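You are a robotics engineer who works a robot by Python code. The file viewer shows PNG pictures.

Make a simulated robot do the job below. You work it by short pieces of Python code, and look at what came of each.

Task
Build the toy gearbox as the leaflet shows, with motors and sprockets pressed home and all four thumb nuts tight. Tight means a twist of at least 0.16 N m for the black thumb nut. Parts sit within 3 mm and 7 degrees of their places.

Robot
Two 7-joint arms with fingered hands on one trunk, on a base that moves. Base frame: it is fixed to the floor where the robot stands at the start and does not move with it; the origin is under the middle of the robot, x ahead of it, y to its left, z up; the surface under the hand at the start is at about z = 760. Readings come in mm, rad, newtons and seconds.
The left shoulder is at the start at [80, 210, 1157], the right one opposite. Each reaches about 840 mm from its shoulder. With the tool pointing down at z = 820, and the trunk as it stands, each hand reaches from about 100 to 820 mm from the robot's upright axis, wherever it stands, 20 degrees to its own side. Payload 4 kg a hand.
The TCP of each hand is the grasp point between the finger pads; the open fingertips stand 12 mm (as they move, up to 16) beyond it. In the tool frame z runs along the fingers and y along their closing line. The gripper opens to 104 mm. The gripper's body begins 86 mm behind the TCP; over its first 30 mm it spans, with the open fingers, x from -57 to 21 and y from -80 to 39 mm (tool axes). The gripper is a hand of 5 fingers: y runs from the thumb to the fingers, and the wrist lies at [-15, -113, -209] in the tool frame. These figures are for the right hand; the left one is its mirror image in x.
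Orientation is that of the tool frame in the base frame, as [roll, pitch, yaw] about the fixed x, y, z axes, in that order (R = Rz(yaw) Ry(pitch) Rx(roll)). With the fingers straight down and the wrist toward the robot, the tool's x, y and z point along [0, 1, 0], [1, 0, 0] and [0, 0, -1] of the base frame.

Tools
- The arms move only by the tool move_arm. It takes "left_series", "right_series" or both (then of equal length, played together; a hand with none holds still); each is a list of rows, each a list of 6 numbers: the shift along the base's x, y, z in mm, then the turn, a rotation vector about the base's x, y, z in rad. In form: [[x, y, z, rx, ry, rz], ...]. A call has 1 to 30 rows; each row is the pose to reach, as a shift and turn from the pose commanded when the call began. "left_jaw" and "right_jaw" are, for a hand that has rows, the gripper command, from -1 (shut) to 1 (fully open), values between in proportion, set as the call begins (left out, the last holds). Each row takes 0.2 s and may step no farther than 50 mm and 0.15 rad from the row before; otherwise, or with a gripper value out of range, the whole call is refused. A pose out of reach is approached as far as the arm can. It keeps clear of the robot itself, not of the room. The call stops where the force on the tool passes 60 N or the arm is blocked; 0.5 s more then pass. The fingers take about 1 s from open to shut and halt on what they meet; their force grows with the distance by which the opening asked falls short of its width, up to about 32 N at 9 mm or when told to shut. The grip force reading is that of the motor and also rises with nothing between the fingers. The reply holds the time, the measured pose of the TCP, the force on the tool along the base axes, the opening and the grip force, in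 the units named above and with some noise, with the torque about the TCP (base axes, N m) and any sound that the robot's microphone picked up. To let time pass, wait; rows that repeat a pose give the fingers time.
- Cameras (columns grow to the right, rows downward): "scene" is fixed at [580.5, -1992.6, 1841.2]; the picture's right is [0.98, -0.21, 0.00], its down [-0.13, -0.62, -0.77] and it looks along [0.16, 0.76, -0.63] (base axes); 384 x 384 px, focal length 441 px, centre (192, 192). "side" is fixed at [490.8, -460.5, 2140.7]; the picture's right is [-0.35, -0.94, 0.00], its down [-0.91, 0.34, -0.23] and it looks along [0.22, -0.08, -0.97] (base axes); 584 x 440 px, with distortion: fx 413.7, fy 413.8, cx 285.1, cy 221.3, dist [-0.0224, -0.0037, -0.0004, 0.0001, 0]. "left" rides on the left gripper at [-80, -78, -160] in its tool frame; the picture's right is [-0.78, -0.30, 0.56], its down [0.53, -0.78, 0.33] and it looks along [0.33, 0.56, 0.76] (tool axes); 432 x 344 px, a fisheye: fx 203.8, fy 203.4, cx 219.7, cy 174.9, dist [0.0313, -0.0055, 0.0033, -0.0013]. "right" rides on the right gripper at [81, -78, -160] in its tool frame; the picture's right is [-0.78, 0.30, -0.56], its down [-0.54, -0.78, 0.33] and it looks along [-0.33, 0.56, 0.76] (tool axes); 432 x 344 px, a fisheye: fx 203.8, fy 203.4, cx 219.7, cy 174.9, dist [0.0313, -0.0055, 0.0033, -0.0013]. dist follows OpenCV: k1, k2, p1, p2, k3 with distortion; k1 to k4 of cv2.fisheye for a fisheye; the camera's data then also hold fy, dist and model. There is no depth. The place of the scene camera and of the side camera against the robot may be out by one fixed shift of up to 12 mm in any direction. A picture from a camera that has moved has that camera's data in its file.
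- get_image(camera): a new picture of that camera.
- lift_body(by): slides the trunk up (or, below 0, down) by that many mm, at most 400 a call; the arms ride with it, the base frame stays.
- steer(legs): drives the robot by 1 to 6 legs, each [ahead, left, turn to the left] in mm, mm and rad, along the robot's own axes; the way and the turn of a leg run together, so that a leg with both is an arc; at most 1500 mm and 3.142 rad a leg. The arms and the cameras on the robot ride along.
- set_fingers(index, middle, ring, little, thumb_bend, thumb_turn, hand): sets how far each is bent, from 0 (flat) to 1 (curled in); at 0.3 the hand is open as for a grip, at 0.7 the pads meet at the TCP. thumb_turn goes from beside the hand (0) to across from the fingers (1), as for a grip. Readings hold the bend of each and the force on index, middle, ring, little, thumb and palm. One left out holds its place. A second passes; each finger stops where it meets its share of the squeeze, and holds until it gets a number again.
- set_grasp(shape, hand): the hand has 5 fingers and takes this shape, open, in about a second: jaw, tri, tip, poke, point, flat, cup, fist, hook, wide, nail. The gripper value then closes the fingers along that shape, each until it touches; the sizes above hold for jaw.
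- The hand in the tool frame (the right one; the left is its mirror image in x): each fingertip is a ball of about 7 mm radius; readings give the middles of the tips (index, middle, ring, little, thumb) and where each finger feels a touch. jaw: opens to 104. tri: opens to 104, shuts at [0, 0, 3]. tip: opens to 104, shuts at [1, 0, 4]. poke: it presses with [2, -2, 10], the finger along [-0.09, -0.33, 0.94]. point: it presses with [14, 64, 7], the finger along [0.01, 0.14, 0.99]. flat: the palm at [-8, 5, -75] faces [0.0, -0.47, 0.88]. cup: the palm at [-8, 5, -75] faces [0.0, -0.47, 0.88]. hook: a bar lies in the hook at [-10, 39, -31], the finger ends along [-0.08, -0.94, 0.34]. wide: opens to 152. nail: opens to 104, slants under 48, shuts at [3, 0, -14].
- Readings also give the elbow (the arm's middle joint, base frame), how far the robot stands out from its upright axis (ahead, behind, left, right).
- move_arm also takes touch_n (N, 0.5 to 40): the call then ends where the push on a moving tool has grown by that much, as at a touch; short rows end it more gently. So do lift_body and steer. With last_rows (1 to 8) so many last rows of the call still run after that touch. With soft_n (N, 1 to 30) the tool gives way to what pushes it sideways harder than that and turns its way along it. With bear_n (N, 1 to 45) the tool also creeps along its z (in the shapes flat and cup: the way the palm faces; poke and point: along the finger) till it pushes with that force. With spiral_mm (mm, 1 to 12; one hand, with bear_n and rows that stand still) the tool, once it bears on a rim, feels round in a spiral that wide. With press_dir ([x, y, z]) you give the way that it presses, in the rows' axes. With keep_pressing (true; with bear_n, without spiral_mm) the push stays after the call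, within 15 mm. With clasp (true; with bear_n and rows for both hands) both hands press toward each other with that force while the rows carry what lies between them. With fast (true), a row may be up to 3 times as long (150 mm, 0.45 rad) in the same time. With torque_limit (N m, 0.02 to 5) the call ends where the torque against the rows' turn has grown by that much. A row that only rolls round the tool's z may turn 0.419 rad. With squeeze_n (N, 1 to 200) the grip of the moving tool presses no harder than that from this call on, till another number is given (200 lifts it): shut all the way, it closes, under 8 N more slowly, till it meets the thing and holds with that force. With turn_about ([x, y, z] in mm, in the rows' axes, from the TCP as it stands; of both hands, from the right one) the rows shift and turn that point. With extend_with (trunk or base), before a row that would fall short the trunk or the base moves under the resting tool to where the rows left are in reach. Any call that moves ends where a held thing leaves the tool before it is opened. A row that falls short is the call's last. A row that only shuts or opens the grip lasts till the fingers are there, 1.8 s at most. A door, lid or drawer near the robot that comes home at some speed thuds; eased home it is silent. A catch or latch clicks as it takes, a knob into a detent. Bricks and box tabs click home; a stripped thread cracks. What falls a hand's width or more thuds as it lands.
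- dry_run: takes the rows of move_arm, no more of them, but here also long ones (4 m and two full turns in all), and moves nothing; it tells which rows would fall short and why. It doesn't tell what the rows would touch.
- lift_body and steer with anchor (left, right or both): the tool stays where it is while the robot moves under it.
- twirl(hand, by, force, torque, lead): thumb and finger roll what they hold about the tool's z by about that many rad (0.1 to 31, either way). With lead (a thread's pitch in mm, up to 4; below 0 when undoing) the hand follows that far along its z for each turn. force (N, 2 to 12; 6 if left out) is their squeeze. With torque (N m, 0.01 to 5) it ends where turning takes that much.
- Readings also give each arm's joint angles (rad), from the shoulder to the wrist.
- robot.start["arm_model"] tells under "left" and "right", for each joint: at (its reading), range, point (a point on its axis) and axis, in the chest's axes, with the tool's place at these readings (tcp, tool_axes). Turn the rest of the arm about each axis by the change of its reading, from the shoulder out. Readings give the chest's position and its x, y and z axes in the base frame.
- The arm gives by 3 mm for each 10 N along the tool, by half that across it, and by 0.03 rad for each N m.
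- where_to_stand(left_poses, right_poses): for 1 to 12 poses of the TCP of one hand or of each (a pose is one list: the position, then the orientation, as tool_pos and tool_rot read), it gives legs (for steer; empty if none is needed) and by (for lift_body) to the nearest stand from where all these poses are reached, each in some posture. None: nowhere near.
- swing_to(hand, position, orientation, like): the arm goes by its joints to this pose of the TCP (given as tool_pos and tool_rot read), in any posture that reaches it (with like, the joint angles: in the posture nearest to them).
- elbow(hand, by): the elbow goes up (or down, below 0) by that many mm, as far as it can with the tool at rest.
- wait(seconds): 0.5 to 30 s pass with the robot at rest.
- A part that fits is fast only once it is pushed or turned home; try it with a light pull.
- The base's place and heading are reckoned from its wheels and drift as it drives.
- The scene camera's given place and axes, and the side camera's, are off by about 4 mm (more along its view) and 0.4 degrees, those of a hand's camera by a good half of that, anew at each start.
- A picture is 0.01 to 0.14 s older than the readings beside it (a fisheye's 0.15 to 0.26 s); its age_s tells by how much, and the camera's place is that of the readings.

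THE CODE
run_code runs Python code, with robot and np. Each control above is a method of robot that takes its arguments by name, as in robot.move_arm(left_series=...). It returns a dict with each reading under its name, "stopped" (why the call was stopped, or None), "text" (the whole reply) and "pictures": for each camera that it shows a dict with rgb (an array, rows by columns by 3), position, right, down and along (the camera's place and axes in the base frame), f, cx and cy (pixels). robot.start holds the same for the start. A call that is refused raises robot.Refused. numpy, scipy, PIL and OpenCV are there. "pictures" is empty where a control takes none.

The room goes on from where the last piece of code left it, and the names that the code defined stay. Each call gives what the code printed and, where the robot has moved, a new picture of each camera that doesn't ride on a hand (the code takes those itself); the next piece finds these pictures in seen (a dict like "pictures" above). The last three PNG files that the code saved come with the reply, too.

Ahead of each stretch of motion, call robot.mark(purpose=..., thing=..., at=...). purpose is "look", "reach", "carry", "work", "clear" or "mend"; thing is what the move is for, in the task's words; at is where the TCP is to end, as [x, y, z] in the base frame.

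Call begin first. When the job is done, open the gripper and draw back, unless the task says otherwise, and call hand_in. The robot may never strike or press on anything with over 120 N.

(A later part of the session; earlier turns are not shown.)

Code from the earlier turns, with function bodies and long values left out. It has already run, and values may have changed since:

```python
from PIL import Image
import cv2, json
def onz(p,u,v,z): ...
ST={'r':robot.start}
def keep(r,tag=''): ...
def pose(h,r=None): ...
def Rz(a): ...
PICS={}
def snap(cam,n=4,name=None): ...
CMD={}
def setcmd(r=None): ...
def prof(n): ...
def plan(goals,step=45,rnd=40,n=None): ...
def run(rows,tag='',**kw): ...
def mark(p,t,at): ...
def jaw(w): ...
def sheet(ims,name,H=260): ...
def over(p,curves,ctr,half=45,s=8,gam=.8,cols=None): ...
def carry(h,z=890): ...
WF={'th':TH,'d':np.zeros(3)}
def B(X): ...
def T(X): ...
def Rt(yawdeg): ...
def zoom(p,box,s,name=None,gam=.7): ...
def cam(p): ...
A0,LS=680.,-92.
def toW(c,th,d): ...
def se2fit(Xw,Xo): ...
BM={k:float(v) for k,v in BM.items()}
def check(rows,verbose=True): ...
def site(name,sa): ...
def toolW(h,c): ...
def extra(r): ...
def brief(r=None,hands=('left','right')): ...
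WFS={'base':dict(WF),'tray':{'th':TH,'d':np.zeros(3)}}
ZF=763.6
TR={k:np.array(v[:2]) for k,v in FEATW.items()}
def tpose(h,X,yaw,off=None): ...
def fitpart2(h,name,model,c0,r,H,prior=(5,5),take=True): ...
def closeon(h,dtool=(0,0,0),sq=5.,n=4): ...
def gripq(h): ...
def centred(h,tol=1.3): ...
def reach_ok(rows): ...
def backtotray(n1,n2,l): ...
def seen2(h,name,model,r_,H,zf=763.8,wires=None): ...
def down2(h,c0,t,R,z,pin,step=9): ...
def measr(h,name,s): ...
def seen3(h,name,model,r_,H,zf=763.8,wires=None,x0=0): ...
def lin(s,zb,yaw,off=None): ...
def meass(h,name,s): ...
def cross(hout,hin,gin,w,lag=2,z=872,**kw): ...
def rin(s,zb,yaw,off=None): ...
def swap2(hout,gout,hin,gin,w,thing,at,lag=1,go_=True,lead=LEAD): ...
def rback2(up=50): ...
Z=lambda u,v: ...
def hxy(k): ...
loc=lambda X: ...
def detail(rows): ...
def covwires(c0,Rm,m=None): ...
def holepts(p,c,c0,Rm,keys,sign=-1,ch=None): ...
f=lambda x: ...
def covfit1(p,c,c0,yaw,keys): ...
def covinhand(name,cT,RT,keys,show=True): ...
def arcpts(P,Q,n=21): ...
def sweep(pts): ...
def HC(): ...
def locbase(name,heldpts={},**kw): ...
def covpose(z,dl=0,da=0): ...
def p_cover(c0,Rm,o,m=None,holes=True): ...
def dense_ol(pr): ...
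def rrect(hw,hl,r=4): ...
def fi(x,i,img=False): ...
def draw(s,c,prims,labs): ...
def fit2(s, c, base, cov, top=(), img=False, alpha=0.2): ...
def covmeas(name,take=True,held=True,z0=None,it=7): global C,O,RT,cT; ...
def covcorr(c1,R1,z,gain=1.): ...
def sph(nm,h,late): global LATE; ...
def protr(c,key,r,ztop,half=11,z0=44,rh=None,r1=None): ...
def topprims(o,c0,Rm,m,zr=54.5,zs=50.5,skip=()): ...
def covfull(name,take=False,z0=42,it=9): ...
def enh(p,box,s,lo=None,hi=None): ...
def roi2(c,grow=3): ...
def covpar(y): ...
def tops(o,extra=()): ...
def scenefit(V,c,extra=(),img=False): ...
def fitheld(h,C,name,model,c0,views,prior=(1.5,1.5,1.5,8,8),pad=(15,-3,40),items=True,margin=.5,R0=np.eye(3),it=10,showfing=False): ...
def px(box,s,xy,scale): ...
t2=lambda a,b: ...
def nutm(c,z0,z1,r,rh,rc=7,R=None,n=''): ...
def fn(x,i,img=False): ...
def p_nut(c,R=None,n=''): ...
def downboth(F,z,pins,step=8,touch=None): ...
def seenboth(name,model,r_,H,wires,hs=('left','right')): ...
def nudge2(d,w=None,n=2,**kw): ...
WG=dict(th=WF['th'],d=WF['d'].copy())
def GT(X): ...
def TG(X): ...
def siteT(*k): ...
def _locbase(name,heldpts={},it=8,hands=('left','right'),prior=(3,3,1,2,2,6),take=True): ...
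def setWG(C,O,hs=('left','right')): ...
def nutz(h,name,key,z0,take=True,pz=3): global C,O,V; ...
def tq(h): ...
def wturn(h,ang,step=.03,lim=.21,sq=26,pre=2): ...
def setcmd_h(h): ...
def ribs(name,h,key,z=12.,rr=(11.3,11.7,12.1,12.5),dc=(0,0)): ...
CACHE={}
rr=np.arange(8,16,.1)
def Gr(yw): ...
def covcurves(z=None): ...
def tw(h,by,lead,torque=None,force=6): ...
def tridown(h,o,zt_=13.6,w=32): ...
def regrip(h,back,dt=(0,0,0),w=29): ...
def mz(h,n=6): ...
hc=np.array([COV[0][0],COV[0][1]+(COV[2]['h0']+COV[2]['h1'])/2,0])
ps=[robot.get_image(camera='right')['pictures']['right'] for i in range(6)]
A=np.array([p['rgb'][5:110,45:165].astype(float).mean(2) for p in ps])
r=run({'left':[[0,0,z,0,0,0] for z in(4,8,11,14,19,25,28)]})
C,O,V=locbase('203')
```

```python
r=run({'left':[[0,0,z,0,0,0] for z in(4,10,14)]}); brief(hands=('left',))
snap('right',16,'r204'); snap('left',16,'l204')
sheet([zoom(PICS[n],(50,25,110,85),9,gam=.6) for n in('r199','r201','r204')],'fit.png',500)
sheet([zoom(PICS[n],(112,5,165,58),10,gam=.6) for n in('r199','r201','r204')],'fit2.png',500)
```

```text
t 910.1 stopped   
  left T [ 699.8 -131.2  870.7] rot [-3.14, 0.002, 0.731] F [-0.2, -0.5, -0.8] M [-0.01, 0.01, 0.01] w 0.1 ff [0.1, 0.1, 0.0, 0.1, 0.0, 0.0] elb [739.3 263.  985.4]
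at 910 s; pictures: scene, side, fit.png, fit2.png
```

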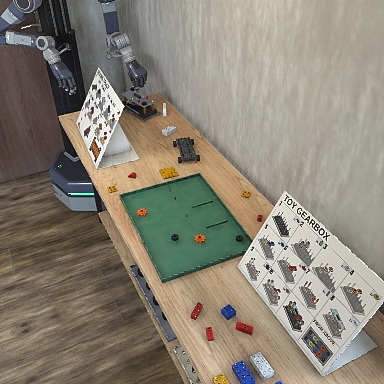

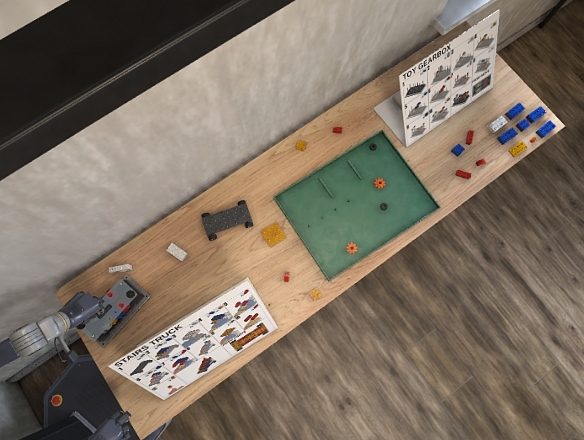

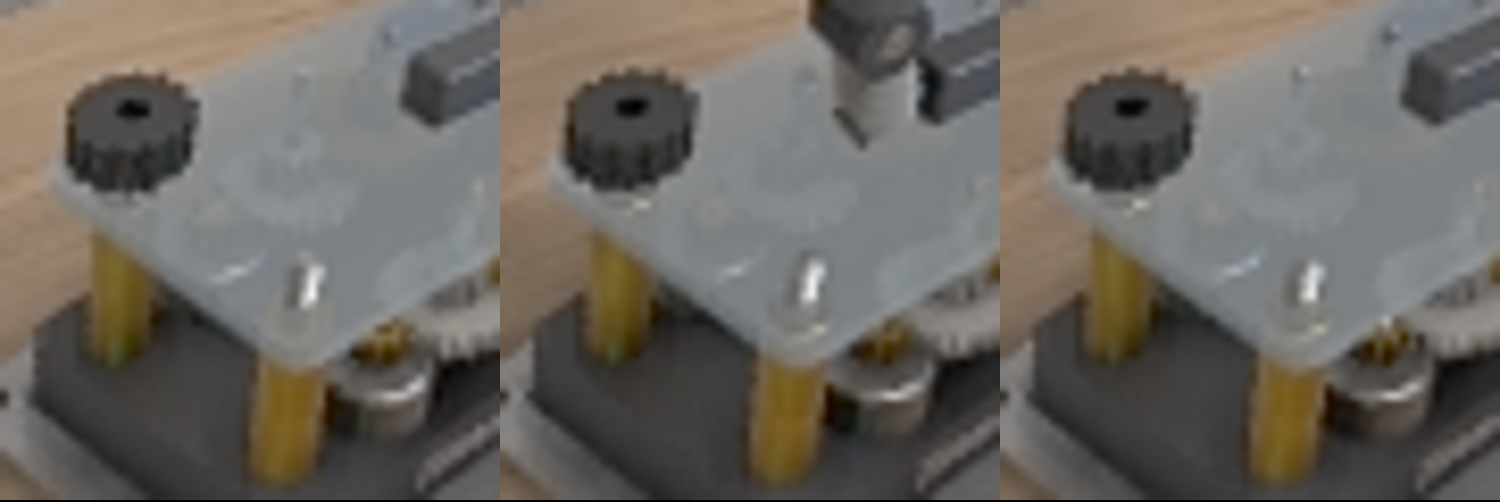

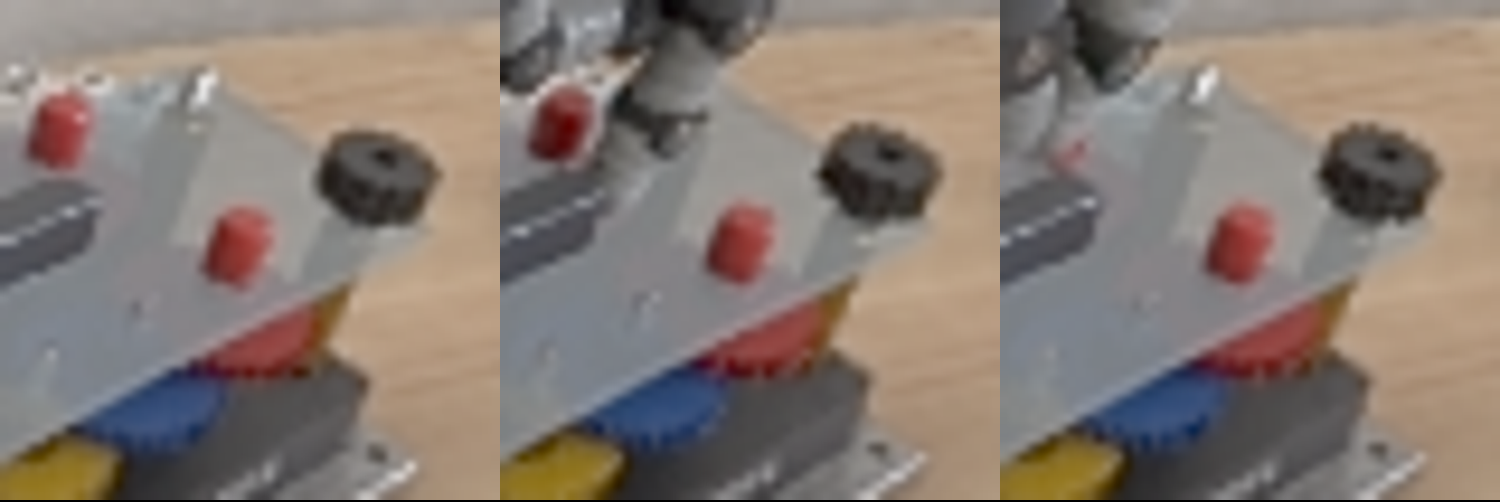

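```python
s=siteT('stud1',-1); e_=site('stud1',-1); print(s,e_,np.degrees(np.arctan2(*(e_-s)[1::-1])))
for yw in(-115,-125,-135):
    G=[tpose('left',[s[0],s[1],866],yw,(0,-.6,0)),tpose('left',[s[0],s[1],847],yw,(0,-.6,0)),tpose('left',[e_[0],e_[1],847],yw-13,(0,-.6,0))]
    rows=plan({'left':G},42,5); print(yw,len(rows['left']),end=' '); check(rows); reach_ok(rows)
```

```text
[ 695.4 -223.8  788.7] [ 655.1 -259.1  788.7] -138.84366735518822
-115 11 left leaf/wall/table [ 67.3  47.8 171.6] ik 0.0 elbow [ 773.6  118.7 1042.5]
arm-arm 168
-125 12 left leaf/wall/table [ 68.   42.1 171.5] ik 0.0 elbow [ 776.   104.8 1053.4]
arm-arm 167
-135 13 left leaf/wall/table [ 68.5  36.6 171.4] ik 0.0 elbow [ 776.4   88.  1068. ]
arm-arm 167
at 910 s; pictures: scene, side
```

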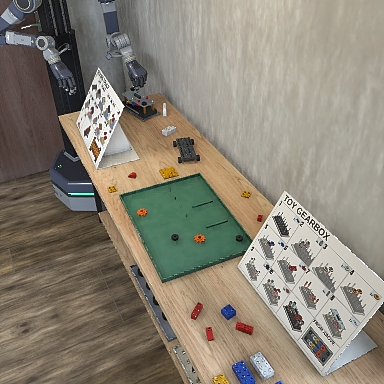

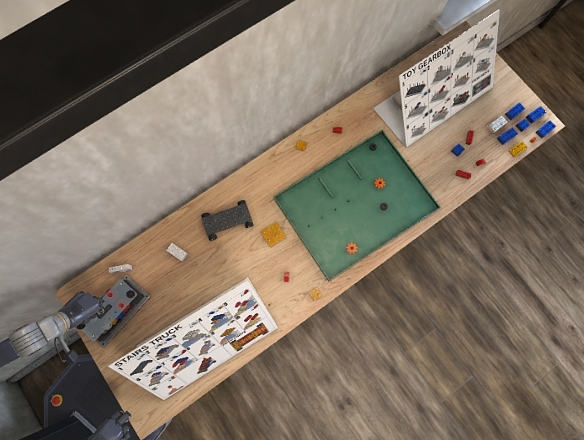

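```python
G=[tpose('left',[s[0],s[1],866],-125,(0,-.6,0))]
rows=plan({'left':G},40,5); mark('mend','gearbox',B([s[0],s[1],847])); r=run(rows,left_jaw=jaw(34)); brief(hands=('left',))
cm,o=nutz('left','205',('stud1',-1),832.4,pz=.5)
d=CMD['left'][1]@np.array([o[0],o[1]+.6,0]); D=T(ST['r']['left_tool_pos'])[2]-847.3; print(d,D)
assert np.linalg.norm(d)<5
r=run({'left':[np.r_[d[:2]*min(1,2*k),-D*k,0,0,0] for k in prof(6)]},touch_n=2.5); brief(hands=('left',)); gripq('left')
cm,o=nutz('left','206',('stud1',-1),832.4,pz=.5)
```

```text
t 912.6 stopped   
  left T [ 694.8 -225.5  863.1] rot [3.14, 0.002, -0.108] F [-0.7, -1.0, -0.1] M [-0.01, -0.03, 0.0] w 32.9 ff [0.0, 0.0, 0.1, 0.0, 0.0, 0.1] elb [ 784.5  159.6 1019.7]
 loc left [ 2.   0.7  2.2 -2.4 -6.  -0.9] rms 4.5 sd [0.04, 0.08, 0.16]
 loc right [-0.7 -0.3  1.3 -1.3 -1.1  2. ] rms 6.8 sd [0.12, 0.13, 0.13]
 nut [-0.  -1.3 -0. ] in tool [ 0.4  1.2 33. ] rms [7.1 7.3] sd [0.13, 0.21, 0.27]
[ 0.2 -1.8  0. ] 15.800000000000068
t 914.0 stopped   
  left T [ 693.3 -226.5  850.1] rot [3.14, 0.0, -0.108] F [-0.1, -0.3, -0.3] M [-0.01, 0.0, -0.02] w 32.9 ff [0.1, 0.0, 0.0, 0.0, 0.1, 0.1] elb [ 780.9  158.5 1019.1]
  left w 32.9 F 0.1 0.1 tips [ 0.  24.4  4.2] [  0.3 -25.3   2.8] mid [ 0.1 -0.5  3.5] touch None None
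 loc left [ 1.1  0.5  2.1  0.6 -5.5  0.2] rms 4.4 sd [0.04, 0.07, 0.14]
 loc right [-0.5 -0.2  1.1 -1.9  0.5 -1. ] rms 6.8 sd [0.11, 0.13, 0.14]
 nut [ 0.  -1.  -0.1] in tool [ 0.5 -2.2 18.9] rms [7.  7.1] sd [0.12, 0.2, 0.24]
at 914 s; pictures: scene, side, fit.png
```

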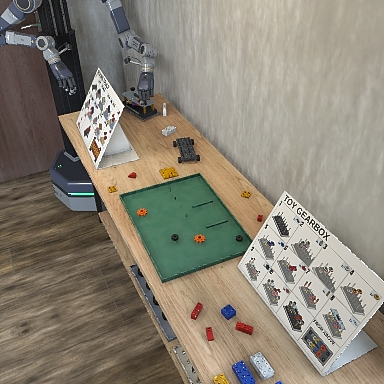

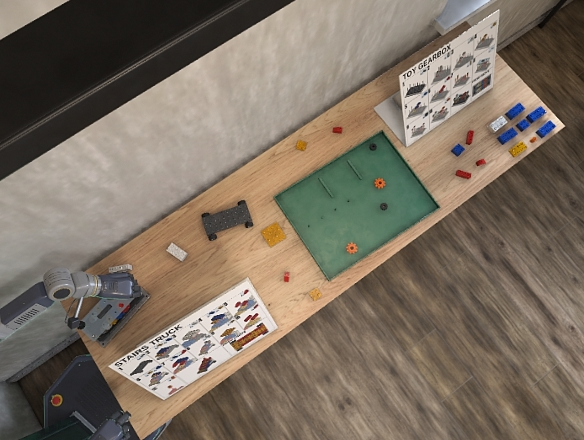

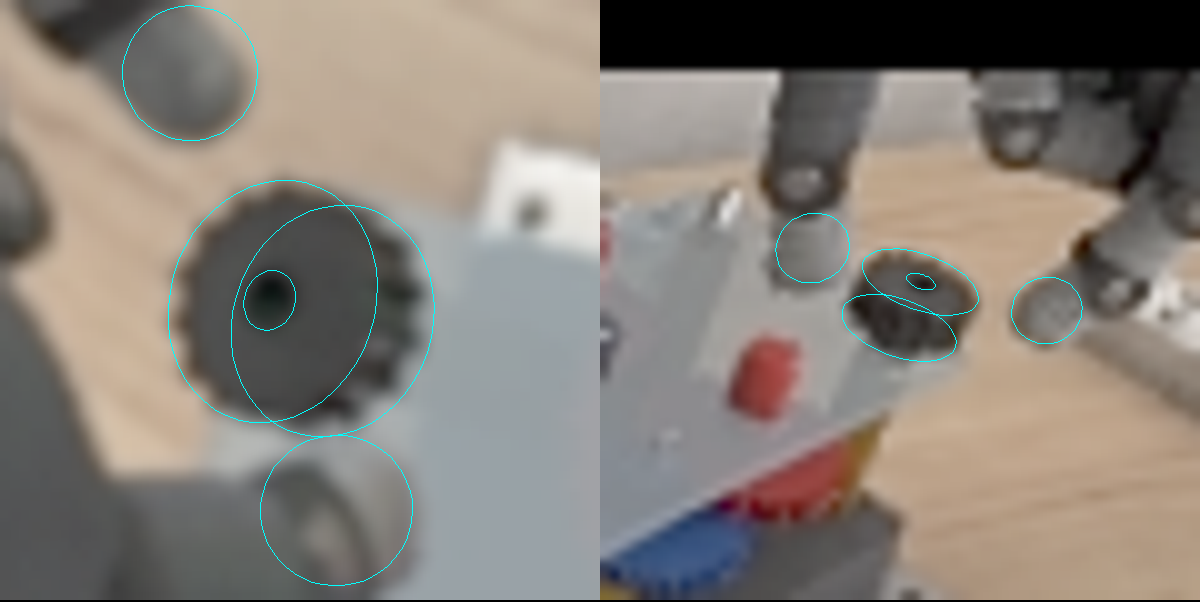

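```python
d=CMD['left'][1]@np.array([.3,-1.4,3.7])
r=run({'left':[np.r_[d*k,0,0,0] for k in(.6,1)]}); brief(hands=('left',))
r=closeon('left',sq=7.5,n=4); gripq('left'); centred('left'); tq('left')
```

```text
t 914.9 stopped   
  left T [ 695.2 -225.2  844.7] rot [3.139, -0.001, -0.106] F [0.2, 0.0, 0.3] M [-0.01, 0.02, -0.01] w 32.9 ff [0.0, 0.0, 0.0, 0.0, 0.1, 0.1] elb [ 779.9  160.5 1017.8]
t 916.8 stopped   
  left T [ 695.4 -225.2  845.1] rot [3.139, -0.002, -0.106] F [1.9, 1.2, 0.1] M [-0.01, -0.02, 0.01] w 19.5 ff [6.6, 0.0, 0.1, 0.0, 7.6, 0.0] elb [ 782.   160.8 1017.3]
  left w 19.5 F 6.6 7.6 tips [-0.2 16.   4.2] [  0.1 -18.6   3.6] mid [-0.1 -1.3  3.9] touch [-0.8, 11.2, 3.7] [-1.2, -13.7, 3.3]
  touch offset -0.95
  F tool [ 0.5 -0.4 -0.2] M tool [-0.008, 0.021, -0.01] ff [6.6, 0.0, 0.1, 0.0, 7.6, 0.0] 
  tips [[-0.2, 16.0, 4.2], [9.0, -2.8, -57.1], [0.1, -18.6, 3.6]] 
  touch [[-0.8, 11.2, 3.7], None, [-1.2, -13.7, 3.3]]
at 917 s; pictures: scene, side
```

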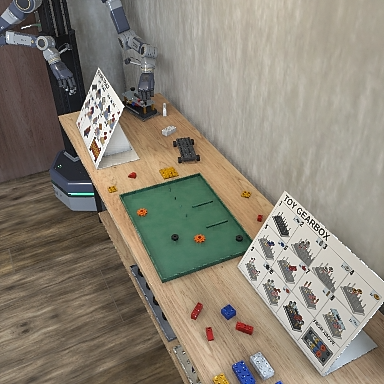

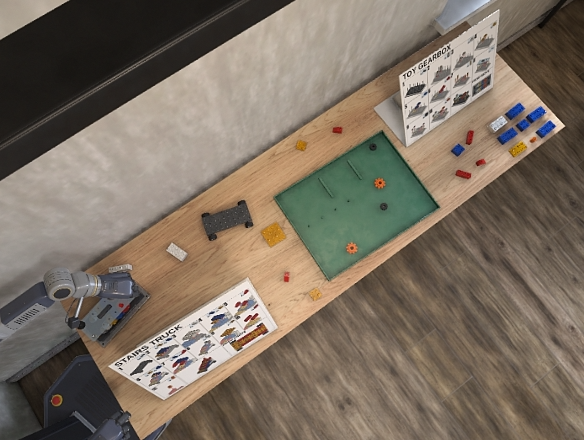

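```python
dd=(e_-s)*[1,1,0]; n=13; u=prof(n)
rows=[np.r_[Rz(WF['th'])@(dd*k),0,0,-np.radians(13.5)*k] for k in u]; check({'left':np.array(rows)})
mark('mend','gearbox',B([e_[0],e_[1],846])); r=run({'left':rows},touch_n=12); brief(hands=('left',)); tq('left')
t=T(ST['r']['left_tool_pos']); th,d=se2fit(np.array([site('stud1',-1)[:2],site('stud0',1)[:2]]),[B([t[0],t[1]+1,0]),B([705,-90,0])])
snap('left',5,'l207'); snap('right',5,'r207'); sheet([zoom(PICS['r207'],(40,0,180,120),5),zoom(PICS['l207'],(180,120,400,330),3)],'fit.png',600)
```

```text
left leaf/wall/table [108.1  43.5 205.9] ik 0.0 elbow [ 775.7  103.2 1053.9]
arm-arm 236
t 918.4 stopped stopped in row 5 (left hand): the force on the tool changed by as much  
  left T [ 691.9 -231.8  845.8] rot [-3.131, 0.0, -0.171] F [1.8, 4.6, 1.6] M [0.01, -0.03, -0.03] w 18.2 ff [4.3, 0.0, 0.0, 0.0, 9.6, 0.0] elb [ 779.2  146.9 1026.7]
  F tool [ 1.  -4.9 -1.5] M tool [0.015, 0.028, 0.03] ff [4.3, 0.0, 0.0, 0.0, 9.6, 0.0] 
  tips [[-0.3, 11.7, 2.7], [8.0, -1.7, -57.7], [0.0, -23.0, 4.2]] 
  touch [[-1.3, 6.7, 2.7], None, [-0.7, -17.3, 3.4]]
at 918 s; pictures: scene, side, fit.png
```

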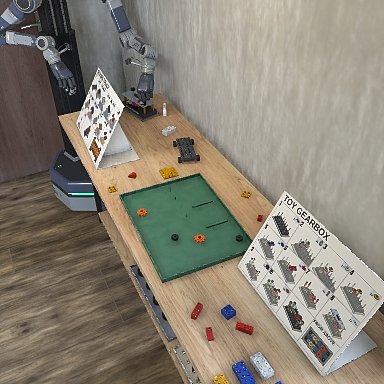

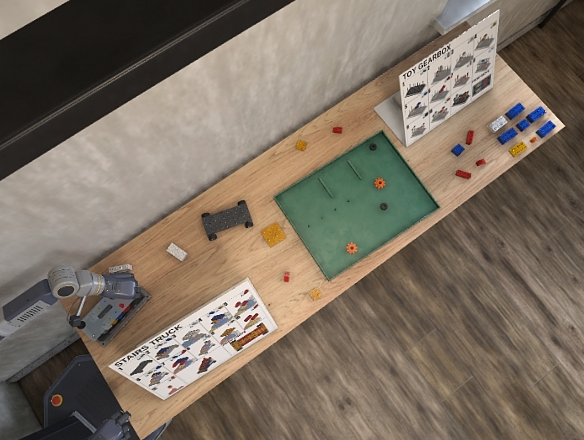

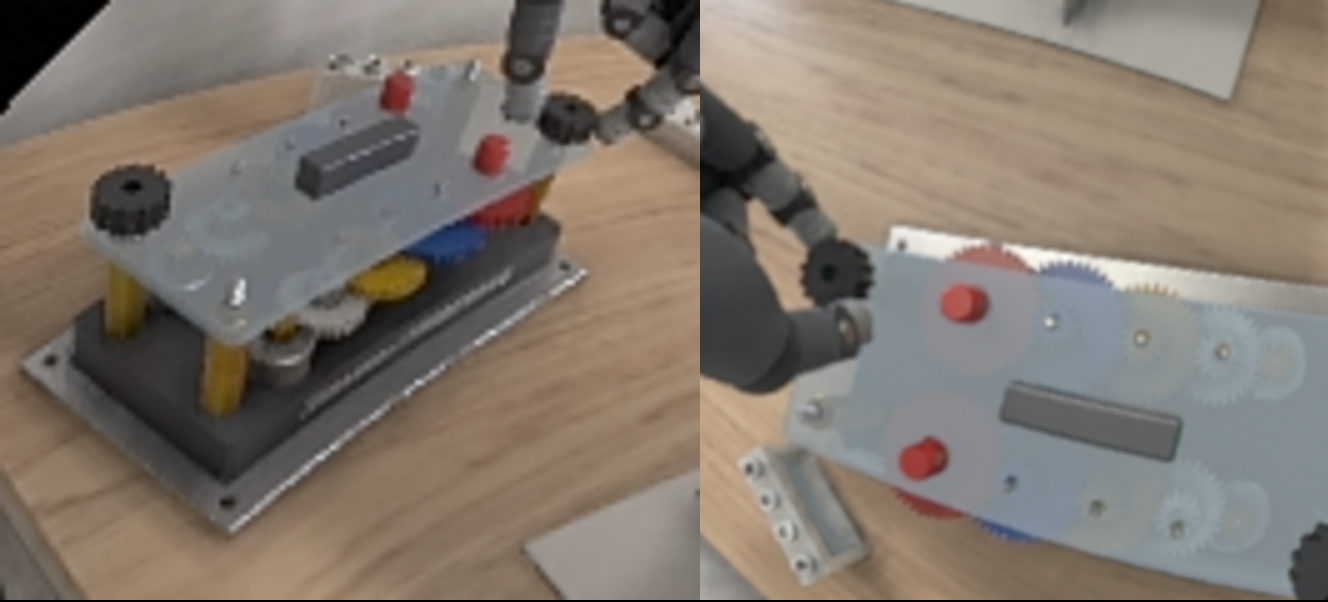

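```python
C,O,V=locbase('207',take=False,prior=(4,4,1.5,4,4,20)); old=dict(WG); 
for h in('left','right'): setWG(C,O,(h,))
WG.update(old)
C6,O6,_=locbase('206',take=False,prior=(4,4,1.5,4,4,20))
for h in('left','right'): setWG(C6,O6,(h,))
WG.update(old); print(ST['r']['text'][-420:])
```

```text
loc left [ 0.5  1.7  1.3 -4.2 -3.3 13.7] rms 4.9 sd [0.05, 0.07, 0.15]
 loc right [-0.1  0.4  0.4  1.2  5.1  8. ] rms 6.9 sd [0.11, 0.12, 0.12]
 gearbox moved [20.5 36.9  0. ] deg 12.21
 gearbox moved [20.9 38.3  0. ] deg 12.54
 loc left [ 1.2  0.8  2.4 -5.8 -7.2 -0.6] rms 4.6 sd [0.04, 0.07, 0.14]
 loc right [-0.6 -0.1  1.   0.2  6.5  0.1] rms 6.9 sd [0.12, 0.15, 0.16]
 gearbox moved [20.  37.7  0. ] deg 13.03
 gearbox moved [21.5 39.   0. ] deg 12.99
(down, up): [-660.0, 180.0]
robot x, y, heading: [126.3, 531.5, -0.787]
stands out: [634.0, 270.0, 287.0, 416.0]
chest position: [127.4, 525.2, 1284.8]
chest axes: [[0.7046, -0.7096, -0.0009], [0.7096, 0.7046, -0.0003], [0.0008, -0.0004, 1.0]]
stops so far: 1
stopped in row 5 (left hand): the force on the tool changed by as much as was asked; the commanded pose now lies on the row's line, as far along as the tool got
at 918 s; pictures: none, as the robot has not moved
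```

```python
def drag(frac,dyaw,n,sq=18,lim=20):
    t=T(CMD['left'][0]); tgt=np.array([e_[0]-3,e_[1]-5,t[2]]); dd=(tgt-t)*frac
    rows=[[0]*6]+[np.r_[Rz(WF['th'])@(dd*k),0,0,np.radians(dyaw)*k] for k in prof(n)]
    r=run({'left':rows},touch_n=lim,squeeze_n=sq,left_jaw=-1); brief(hands=('left',)); tq('left'); return r
def regb(name,guess=None):
    global C,O,V
    snap('left',5,'l'+name); snap('right',5,'r'+name)
    if guess is not None: WG.update(th=guess[0],d=guess[1])
    for i in range(2): C,O,V=locbase(name,take=False,prior=(5,5,1.5,3,3,40),it=10); setWG(C,O)
    sheet([im for h in('left','right') for im in(V[h].I,scenefit(V[h],C[h],img=True))],'fit.png',380)
def guessG(name):
    c=toW(cam(PICS['r'+name]),WF['th'],WF['d']); I=np.asarray(c['rgb']); m=(I.max(2)<62).astype(np.uint8); n,lab,st,ce=cv2.connectedComponentsWithStats(m)
    P=[onz(c,*ce[i],841) for i in range(1,n) if 60<st[i,4]<400 and ce[i][1]<100]; p0=min(P,key=lambda p:np.hypot(p[0]-705,p[1]+70))
    r=ST['r']; f=np.array(r['left_fingertips']); t,R=pose('left'); p1=t+R@((f[0]+f[4])/2)
    print(' nuts',p0,T(p1)); return se2fit(np.array([site('stud0',1)[:2],site('stud1',-1)[:2]]),[B([*p0[:2],0]),p1*[1,1,0]])
r=drag(.5,-5,8)
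snap('right',4,'r208'); regb('208',guessG('208'))
```

```text
t 920.7 stopped stopped in row 9 (left hand): the held thing left the tool; the comman  
  left T [ 671.8 -249.8  847.5] rot [3.141, -0.008, -0.253] F [2.5, -2.1, 1.6] M [0.01, -0.01, -0.07] w 3.6 ff [0.0, 0.1, 0.0, 0.1, 3.3, 0.0] elb [ 779.   124.  1035.8]
  F tool [ 3.   1.4 -1.6] M tool [0.012, 0.007, 0.07] ff [0.0, 0.1, 0.0, 0.1, 3.3, 0.0] 
  tips [[-1.0, 11.2, 3.4], [9.7, -3.8, -48.2], [3.6, -3.7, 1.7]] 
  touch [None, None, [-3.4, -8.4, 0.6]]
 nuts [703.7 -56.2 841. ] [ 670.1 -253.4  845. ]
 loc left [  1.2  -0.9   0.5   1.9   2.3 -25.6] rms 6.5 sd [0.09, 0.18, 0.25]
 loc right [-0.1 -0.1 -0.2  0.3  2.   3.2] rms 9.1 sd [0.21, 0.24, 0.25]
 gearbox moved [ 6.6 21.2  0. ] deg 7.61
 loc left [ 0.8 -0.4 -0.2 -3.1 -4.6 -8.5] rms 6.6 sd [0.07, 0.18, 0.25]
 loc right [-0.3  0.2  0.1 -0.4  0.8  1.2] rms 9.1 sd [0.21, 0.25, 0.25]
 gearbox moved [ 6.4 21.3  0. ] deg 7.82
at 921 s; pictures: scene, side, fit.png
```

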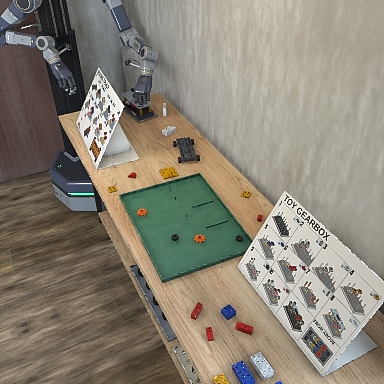

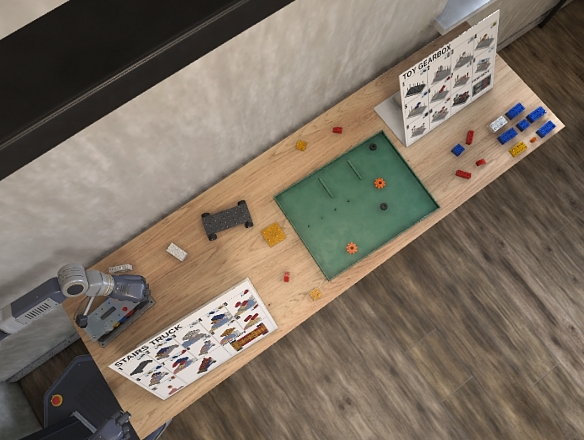

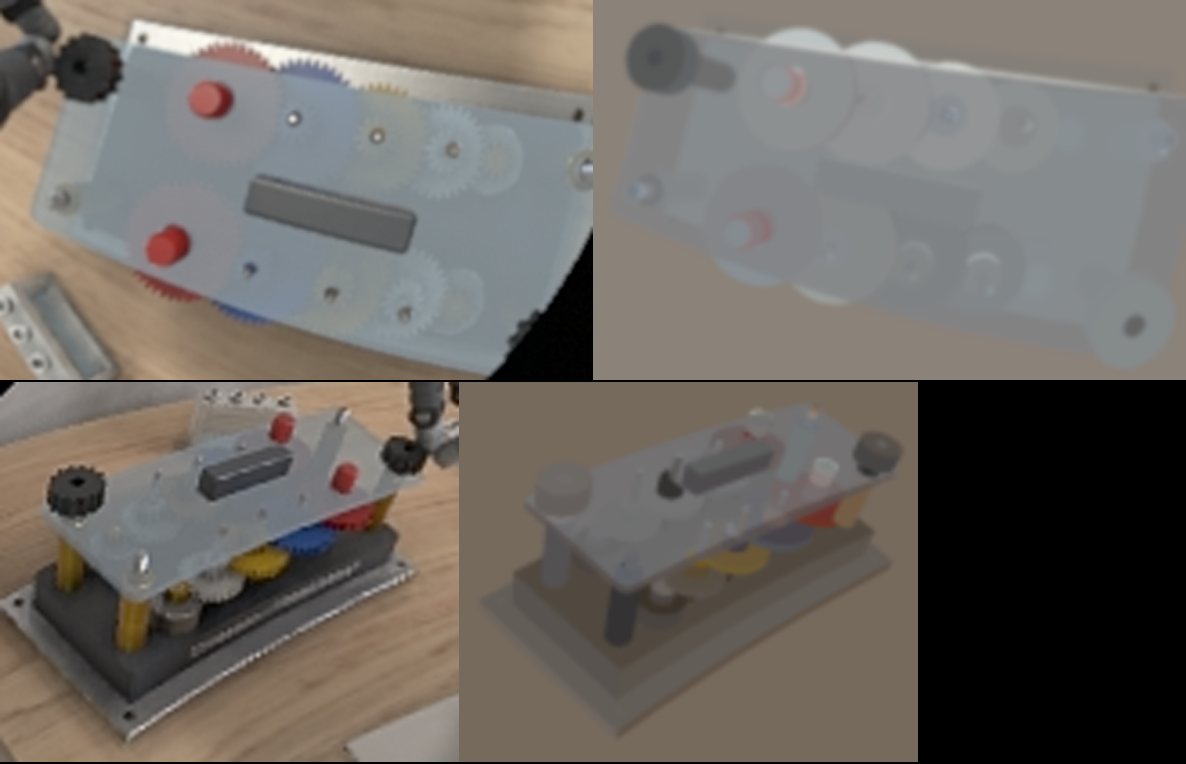

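```python
def guessG2(name):
    c=toW(cam(PICS['r'+name]),WF['th'],WF['d']); I=np.asarray(c['rgb']); m=(I.max(2)<62).astype(np.uint8); n,lab,st,ce=cv2.connectedComponentsWithStats(m)
    print([(st[i,4],onz(c,*ce[i],841).round().tolist()) for i in range(1,n) if 40<st[i,4]<400 and ce[i][1]<100])
guessG2('208')
cl=toW(cam(PICS['l208']),WF['th'],WF['d']); bx=V['left'].box; sc=380/(bx[3]-bx[1]); p1=onz(cl,bx[0]+82/sc-.5,bx[1]+66/sc-.5,846.5); print(p1)
WG.update(dict(zip(('th','d'),se2fit(np.array([site('stud0',1)[:2],site('stud1',-1)[:2]]),[B([703.7,-56.2,0]),B([p1[0],p1[1],0])]))))
for i in range(2): C,O,V=locbase('208',take=False,prior=(5,5,1.5,3,3,40),it=10); setWG(C,O)
sheet([im for h in('left','right') for im in(V[h].I,scenefit(V[h],C[h],img=True))],'fit.png',380)
tt,R=toolW('left',C['left']); print('nut in tool',R.T@(np.r_[site('stud1',-1)[:2],832.4]-tt))
print('flange corners',[GT([A0+sa*BM['fw'],LS+l,761])[:2].round().tolist() for sa in(1,-1) for l in(BM['f1'],BM['f0'])])
```

```text
[(np.int32(210), [684.0, -131.0, 841.0]), (np.int32(185), [704.0, -56.0, 841.0])]
[ 673.5 -231.   846.5]
 loc left [-1.7  2.   1.6 -4.4 -3.3 17. ] rms 5.0 sd [0.05, 0.08, 0.15]
 loc right [ 0.  -1.2  0.1 -3.5 -2.6 10.3] rms 7.0 sd [0.14, 0.13, 0.15]
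 gearbox moved [ 9.1 31.6  0. ] deg 6.04
 loc left [-0.9  1.6  1.3 -3.6 -2.9  2.9] rms 5.0 sd [0.04, 0.08, 0.14]
 loc right [-0.7 -0.7  1.2 -2.7 -1.8  4.7] rms 7.0 sd [0.12, 0.13, 0.14]
 gearbox moved [ 9.9 31.2  0. ] deg 5.82
nut in tool [-11.3 -15.1  15.9]
flange corners [[734.0, -31.0], [756.0, -249.0], [624.0, -43.0], [646.0, -260.0]]
at 921 s; pictures: fit.png
```

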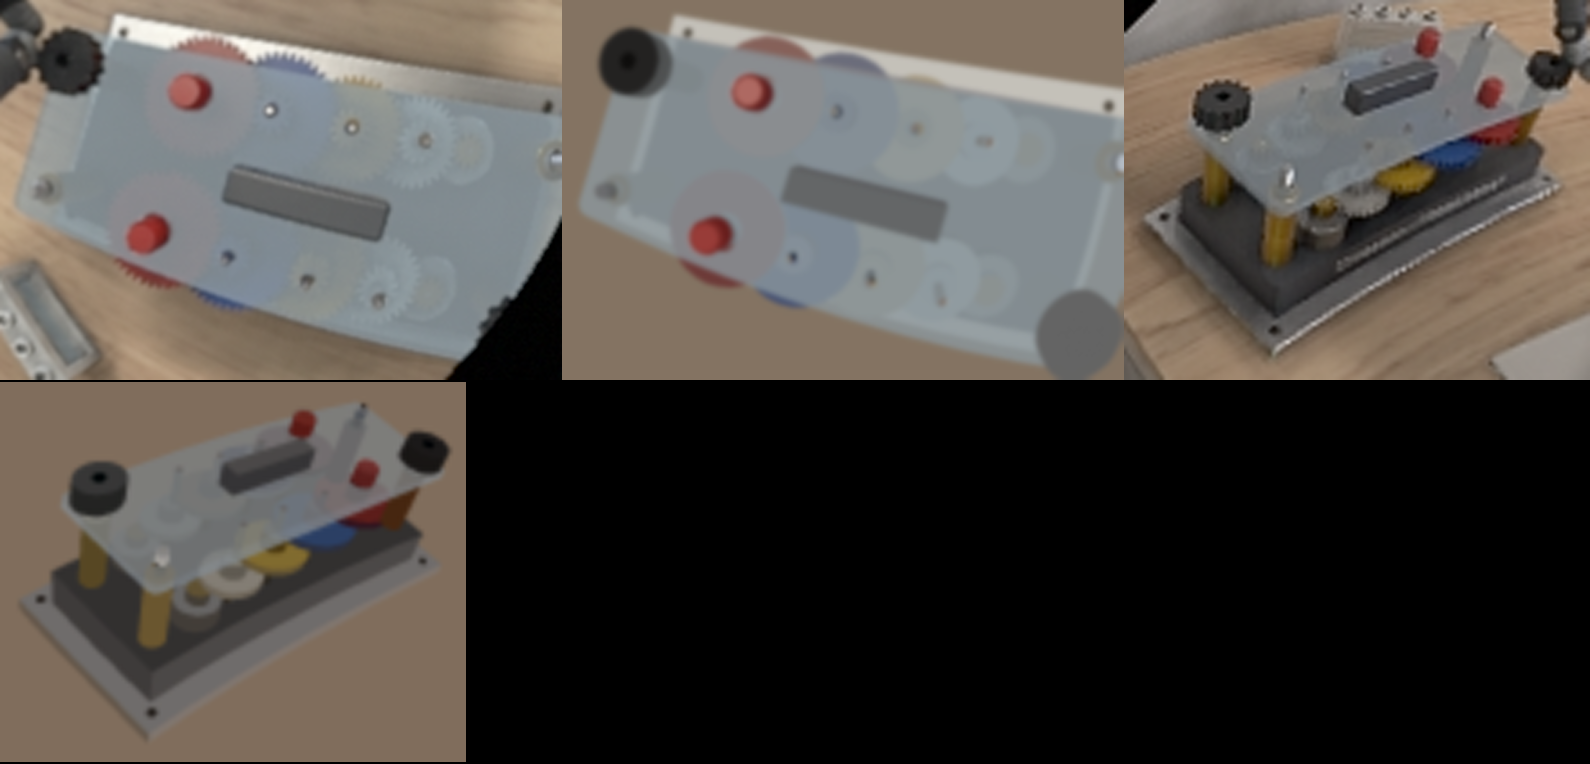

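```python
CACHE['208']=(C,O,V); CACHE['206']=(C6,O6,None)
mark('clear','gearbox',carry('left')[0])
aw=CMD['left'][1]@np.array([1.5,1.5,0])
r=run({'left':[np.r_[aw*min(1,z/4),0,0,0]+[0,0,z,0,0,0] for z in(2,8,18,27,32)]}); brief(hands=('left',))
snap('left',8,'l209'); snap('right',8,'r209')
ims=[]
for n in('206','208','209'):
    P=ribs(n,'left',('stud1',-1),z=8,rr=rr,dc=(0,-1)); ims.append(cv2.resize((255*(P.clip(0,255)/255)**.6).astype(np.uint8),None,fx=4,fy=2))
Image.fromarray(np.concatenate(ims,0)).save('fit2.png')
t=T(CMD['left'][0])
gl=[(B([t[0]+25,t[1]+110,892]),Rt(-108)),carry('left')]
rows=plan({'left':gl},45,25); check(rows); assert reach_ok(rows); r=run(rows,left_jaw=jaw(34)); brief()
C,O,V=locbase('210',prior=(3,3,1,2,2,12)); setWG(C,O)
```

```text
t 922.9 stopped   
  left T [ 670.1 -250.6  878.1] rot [-3.141, -0.006, -0.253] F [-0.1, 0.5, -0.3] M [0.0, -0.01, -0.04] w 0.0 ff [0.0, 0.0, 0.0, 0.0, 0.1, 0.0] elb [ 782.7  119.4 1040.5]
 loc left [ 0.9 -0.5  1.4 -2.7  0.3 -1.2] rms 5.2 sd [0.05, 0.08, 0.16]
 loc right [-0.6 -0.8  1.4  0.6  0.3  4.6] rms 7.0 sd [0.12, 0.12, 0.13]
left leaf/wall/table [108.2  39.5 169. ] ik 0.0 elbow [ 618.5  476.2 1074.5]
arm-arm 161
t 925.9 stopped   
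  left T [773.3  99.5 888.7] rot [-3.141, 0.002, 0.782] F [-0.7, 0.7, 0.4] M [0.0, 0.01, -0.01] w 31.1 ff [0.0, 0.0, 0.1, 0.0, 0.0, 0.0] elb [ 612.8  476.1 1080. ]
  right T [392.3 -10.8 889.8] rot [-3.141, -0.003, 0.776] F [0.8, -0.4, 0.4] M [0.04, -0.02, 0.01] w 36.7 ff [0.0, 0.0, 0.1, 0.1, 0.1, 0.0] elb [ 140.9  310.3 1091.5]
 loc left [ 1.1 -1.5  1.5  0.9 -1.   1.8] rms 6.8 sd [0.08, 0.2, 0.22]
 loc right [-0.3 -0.9  1.3  1.2  0.2  3.3] rms 7.1 sd [0.12, 0.11, 0.13]
 gearbox moved [ 9.2 32.3  0. ] deg 5.68
at 926 s; pictures: scene, side, fit2.png
```

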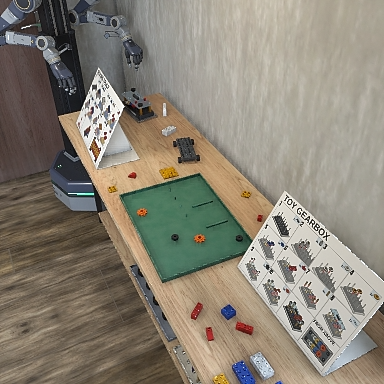

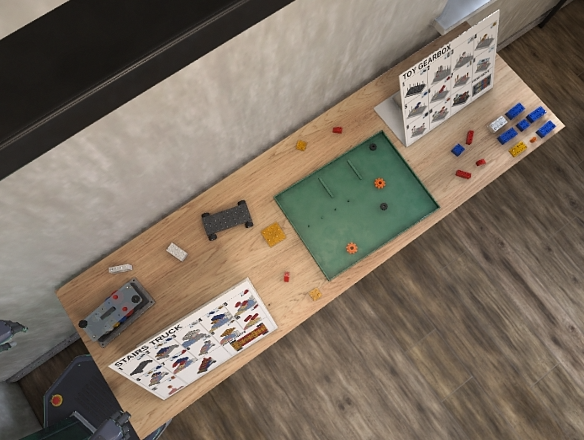

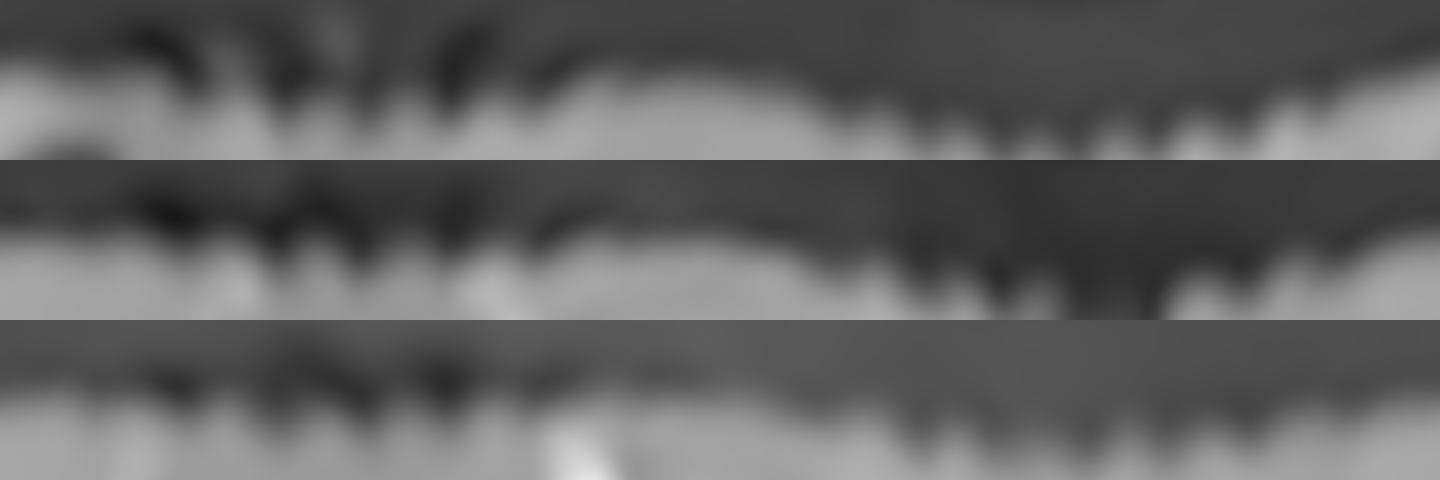

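```python
wt=WFS['tray']; print(wt, WF)
cr0=toW(cam(PICS['r170']),wt['th'],wt['d']); print(cr0['position'])
im=Image.fromarray(zoom(PICS['r170'],(215,55,432,240),5)); im.save('fit.png')
sheet([zoom(PICS['r170'],(230,95,290,155),12)],'fit2.png',720)
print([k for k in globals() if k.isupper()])
```

```text
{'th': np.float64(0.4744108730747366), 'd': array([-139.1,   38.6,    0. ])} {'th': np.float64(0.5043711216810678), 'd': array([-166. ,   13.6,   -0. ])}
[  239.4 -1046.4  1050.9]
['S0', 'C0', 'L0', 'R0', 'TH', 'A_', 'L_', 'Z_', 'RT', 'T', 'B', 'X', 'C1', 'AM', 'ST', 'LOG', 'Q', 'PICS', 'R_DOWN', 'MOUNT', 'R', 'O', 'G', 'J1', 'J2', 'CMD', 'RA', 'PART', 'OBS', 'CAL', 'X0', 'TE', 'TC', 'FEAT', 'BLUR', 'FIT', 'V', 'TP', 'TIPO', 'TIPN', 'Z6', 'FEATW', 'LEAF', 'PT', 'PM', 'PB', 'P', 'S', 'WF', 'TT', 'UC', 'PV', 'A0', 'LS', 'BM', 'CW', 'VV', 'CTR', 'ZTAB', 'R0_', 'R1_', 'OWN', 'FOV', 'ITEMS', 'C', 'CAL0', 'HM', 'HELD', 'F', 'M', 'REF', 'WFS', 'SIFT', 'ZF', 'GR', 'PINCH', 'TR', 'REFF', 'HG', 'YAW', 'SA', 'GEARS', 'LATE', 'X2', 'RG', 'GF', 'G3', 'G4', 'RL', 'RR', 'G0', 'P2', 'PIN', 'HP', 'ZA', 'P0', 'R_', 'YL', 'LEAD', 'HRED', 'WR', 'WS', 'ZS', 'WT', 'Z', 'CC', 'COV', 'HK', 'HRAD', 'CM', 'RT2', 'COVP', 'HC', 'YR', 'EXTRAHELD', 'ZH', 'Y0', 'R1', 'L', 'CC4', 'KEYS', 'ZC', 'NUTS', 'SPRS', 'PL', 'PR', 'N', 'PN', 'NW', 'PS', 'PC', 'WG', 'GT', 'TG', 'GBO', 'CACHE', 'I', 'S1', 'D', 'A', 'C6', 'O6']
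at 926 s; pictures: fit.png, fit2.png
```

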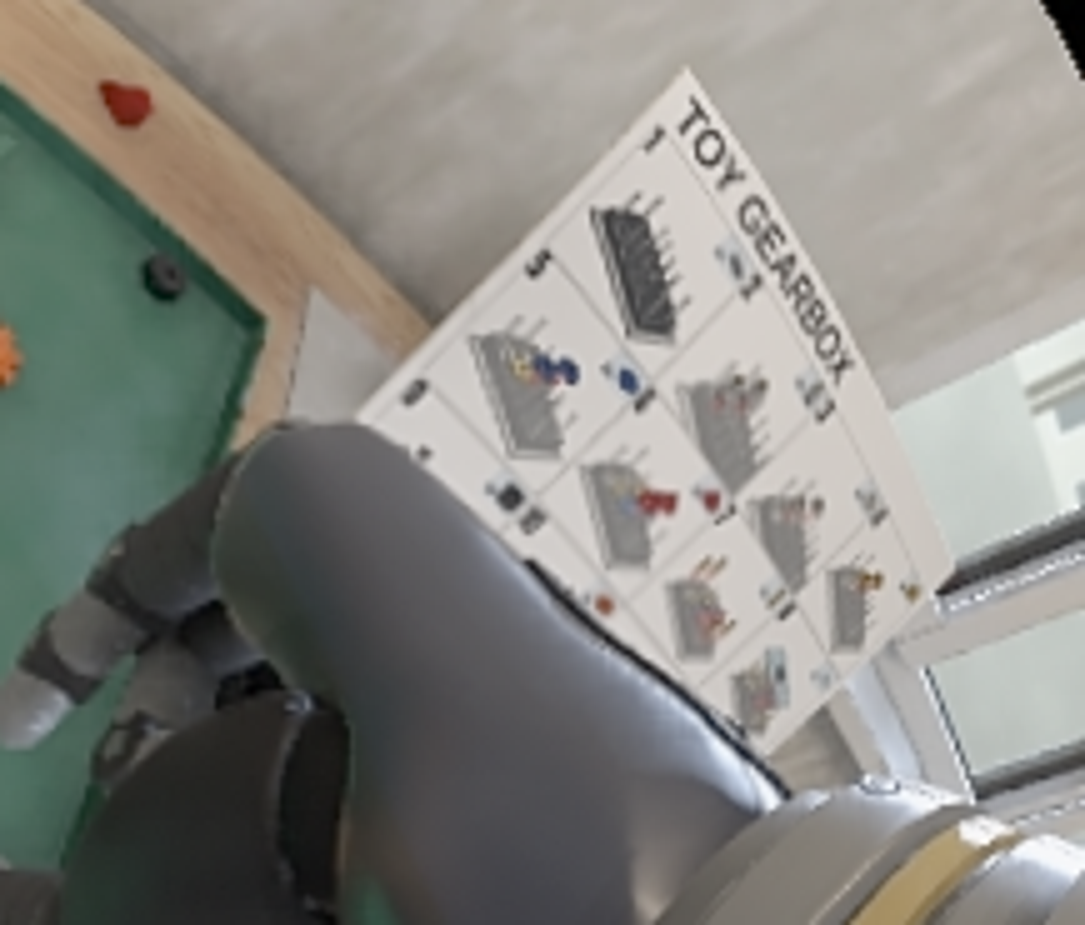

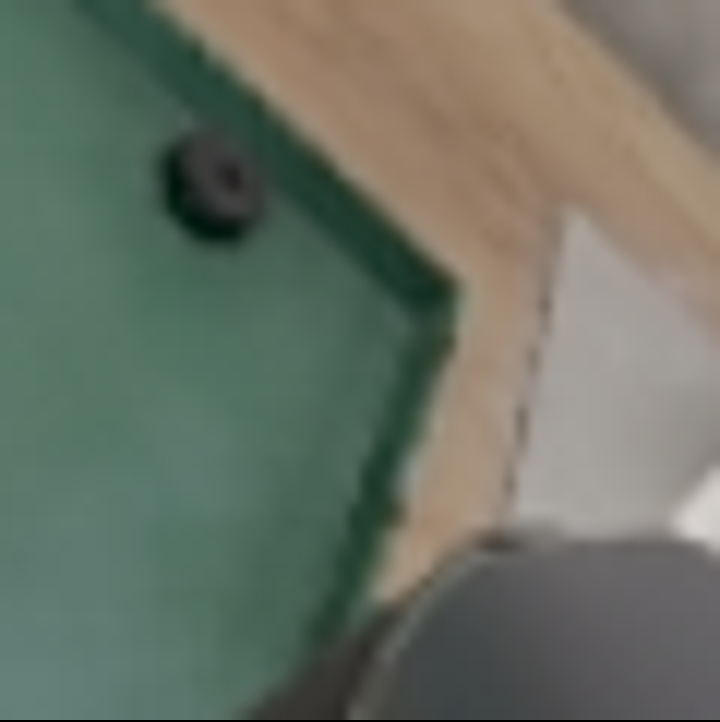

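```python
f12=lambda x,y,z:onz(cr0,230+(x+.5)/12-.5,95+(y+.5)/12-.5,z).round(1)
f5=lambda x,y,z:onz(cr0,215+(x+.5)/5-.5,55+(y+.5)/5-.5,z).round(1)
print('nut4',f12(228,176,777.5),'far rim top',f12(160,10,775),f12(300,140,775),f12(455,288,775),'rim foot',f12(80,0,763.6),f12(410,318,763.6),'right rim',f12(380,560,775))
print('leaflet foot',f12(570,205,762),'top left',f5(686,66,1021),'top right',f5(955,575,1021),'left edge at z',[f5(355,418,z).tolist() for z in(780,820,860)])
ps=seen['side']; cs=toW(cam(ps),0,np.zeros(3)) if False else None
print(TR['nut4'],TR['nut2'],TR['spr2'])
```

```text
nut4 [  662.3 -1158.2   777.5] far rim top [  698.2 -1129.4   775. ] [  696.7 -1171.4   775. ] [  695.4 -1220.2   775. ] rim foot [  697.9 -1115.8   763.6] [  691.1 -1218.1   763.6] right rim [  600.8 -1221.4   775. ]
leaflet foot [  787.9 -1255.3   762. ] top left [  821.1 -1287.2  1021. ] top right [  778.3 -1708.4  1021. ] left edge at z [[679.4, -1291.6, 780.0], [614.4, -1255.4, 820.0], [549.5, -1219.2, 860.0]]
[  660.2 -1160.2] [  464.8 -1057.5] [  540.5 -1100. ]
at 926 s; pictures: none, as the robot has not moved
```

```python
mark('reach','black thumb nuts',B([661,-1159,777]))
r=keep(robot.set_grasp(shape='tip',hand='right')); setcmd()
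backtotray('211','212',-1065); brief()
TR['nut4']=np.array([661.,-1159])
F={}; ims=[]
for h,k in(('left','nut2'),('right','nut2'),('right','nut4'),('left','nut4')):
    try: c0,t,R,im=fitpart2(h,'212',p_nut,[*TR[k],ZF],12.4,13.8,take=False); ims.append(im[2]); F[h,k]=c0
    except Exception as ex: print(h,k,ex)
sheet(ims,'fit.png',360)
```

```text
t 930.5 None  odo [18.4  9. ] 1.8 w 31.1 92.3
 coarse 22 of 77 scale 0.9943 shift [ 0.5 15.7] dth 2.24
 robot at [19.7 11.9] -0.4
t 939.6 None  odo [   19.6 -1053.5] 0.1 w 31.1 92.3
 coarse 71 of 234 scale 1.0015 shift [-14.8  -9.5] dth -1.32
 robot at [   28.2 -1069.1] 1.7
 tray-base [  8.7 -15.6] 1.62
t 939.6 stopped   
  left T [ 296.4 -859.9  888.7] rot [3.141, 0.002, 2.109] F [0.3, 0.5, 0.4] M [0.02, 0.02, -0.02] w 31.1 ff [0.0, 0.0, 0.0, 0.0, 0.0, 0.0] elb [-107.  -921.3 1077.8]
  right T [  309.  -1256.4   889.8] rot [3.142, -0.006, 2.107] F [-0.1, 0.1, 0.6] M [-0.01, 0.02, 0.0] w 92.3 ff [0.0, 0.0, 0.1, 0.1, 0.1, 0.0] elb [  -62.2 -1419.8  1092.8]
 part left [  463.8 -1060.4   763.6] in tool [-205.5  162.7  124.7] tool z 887.8 rms 4.1
 part right [  464.7 -1060.2   763.6] in tool [191.8 159.2 127.3] tool z 890.0 rms 3.9
 part right [  661.8 -1162.8   763.6] in tool [ 85.4 354.2 126.7] tool z 890.0 rms 5.4
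 part left [  660.3 -1163.1   763.6] in tool [-312.6  356.8  125. ] tool z 887.8 rms 4.9
at 943 s; pictures: scene, side, fit.png
```

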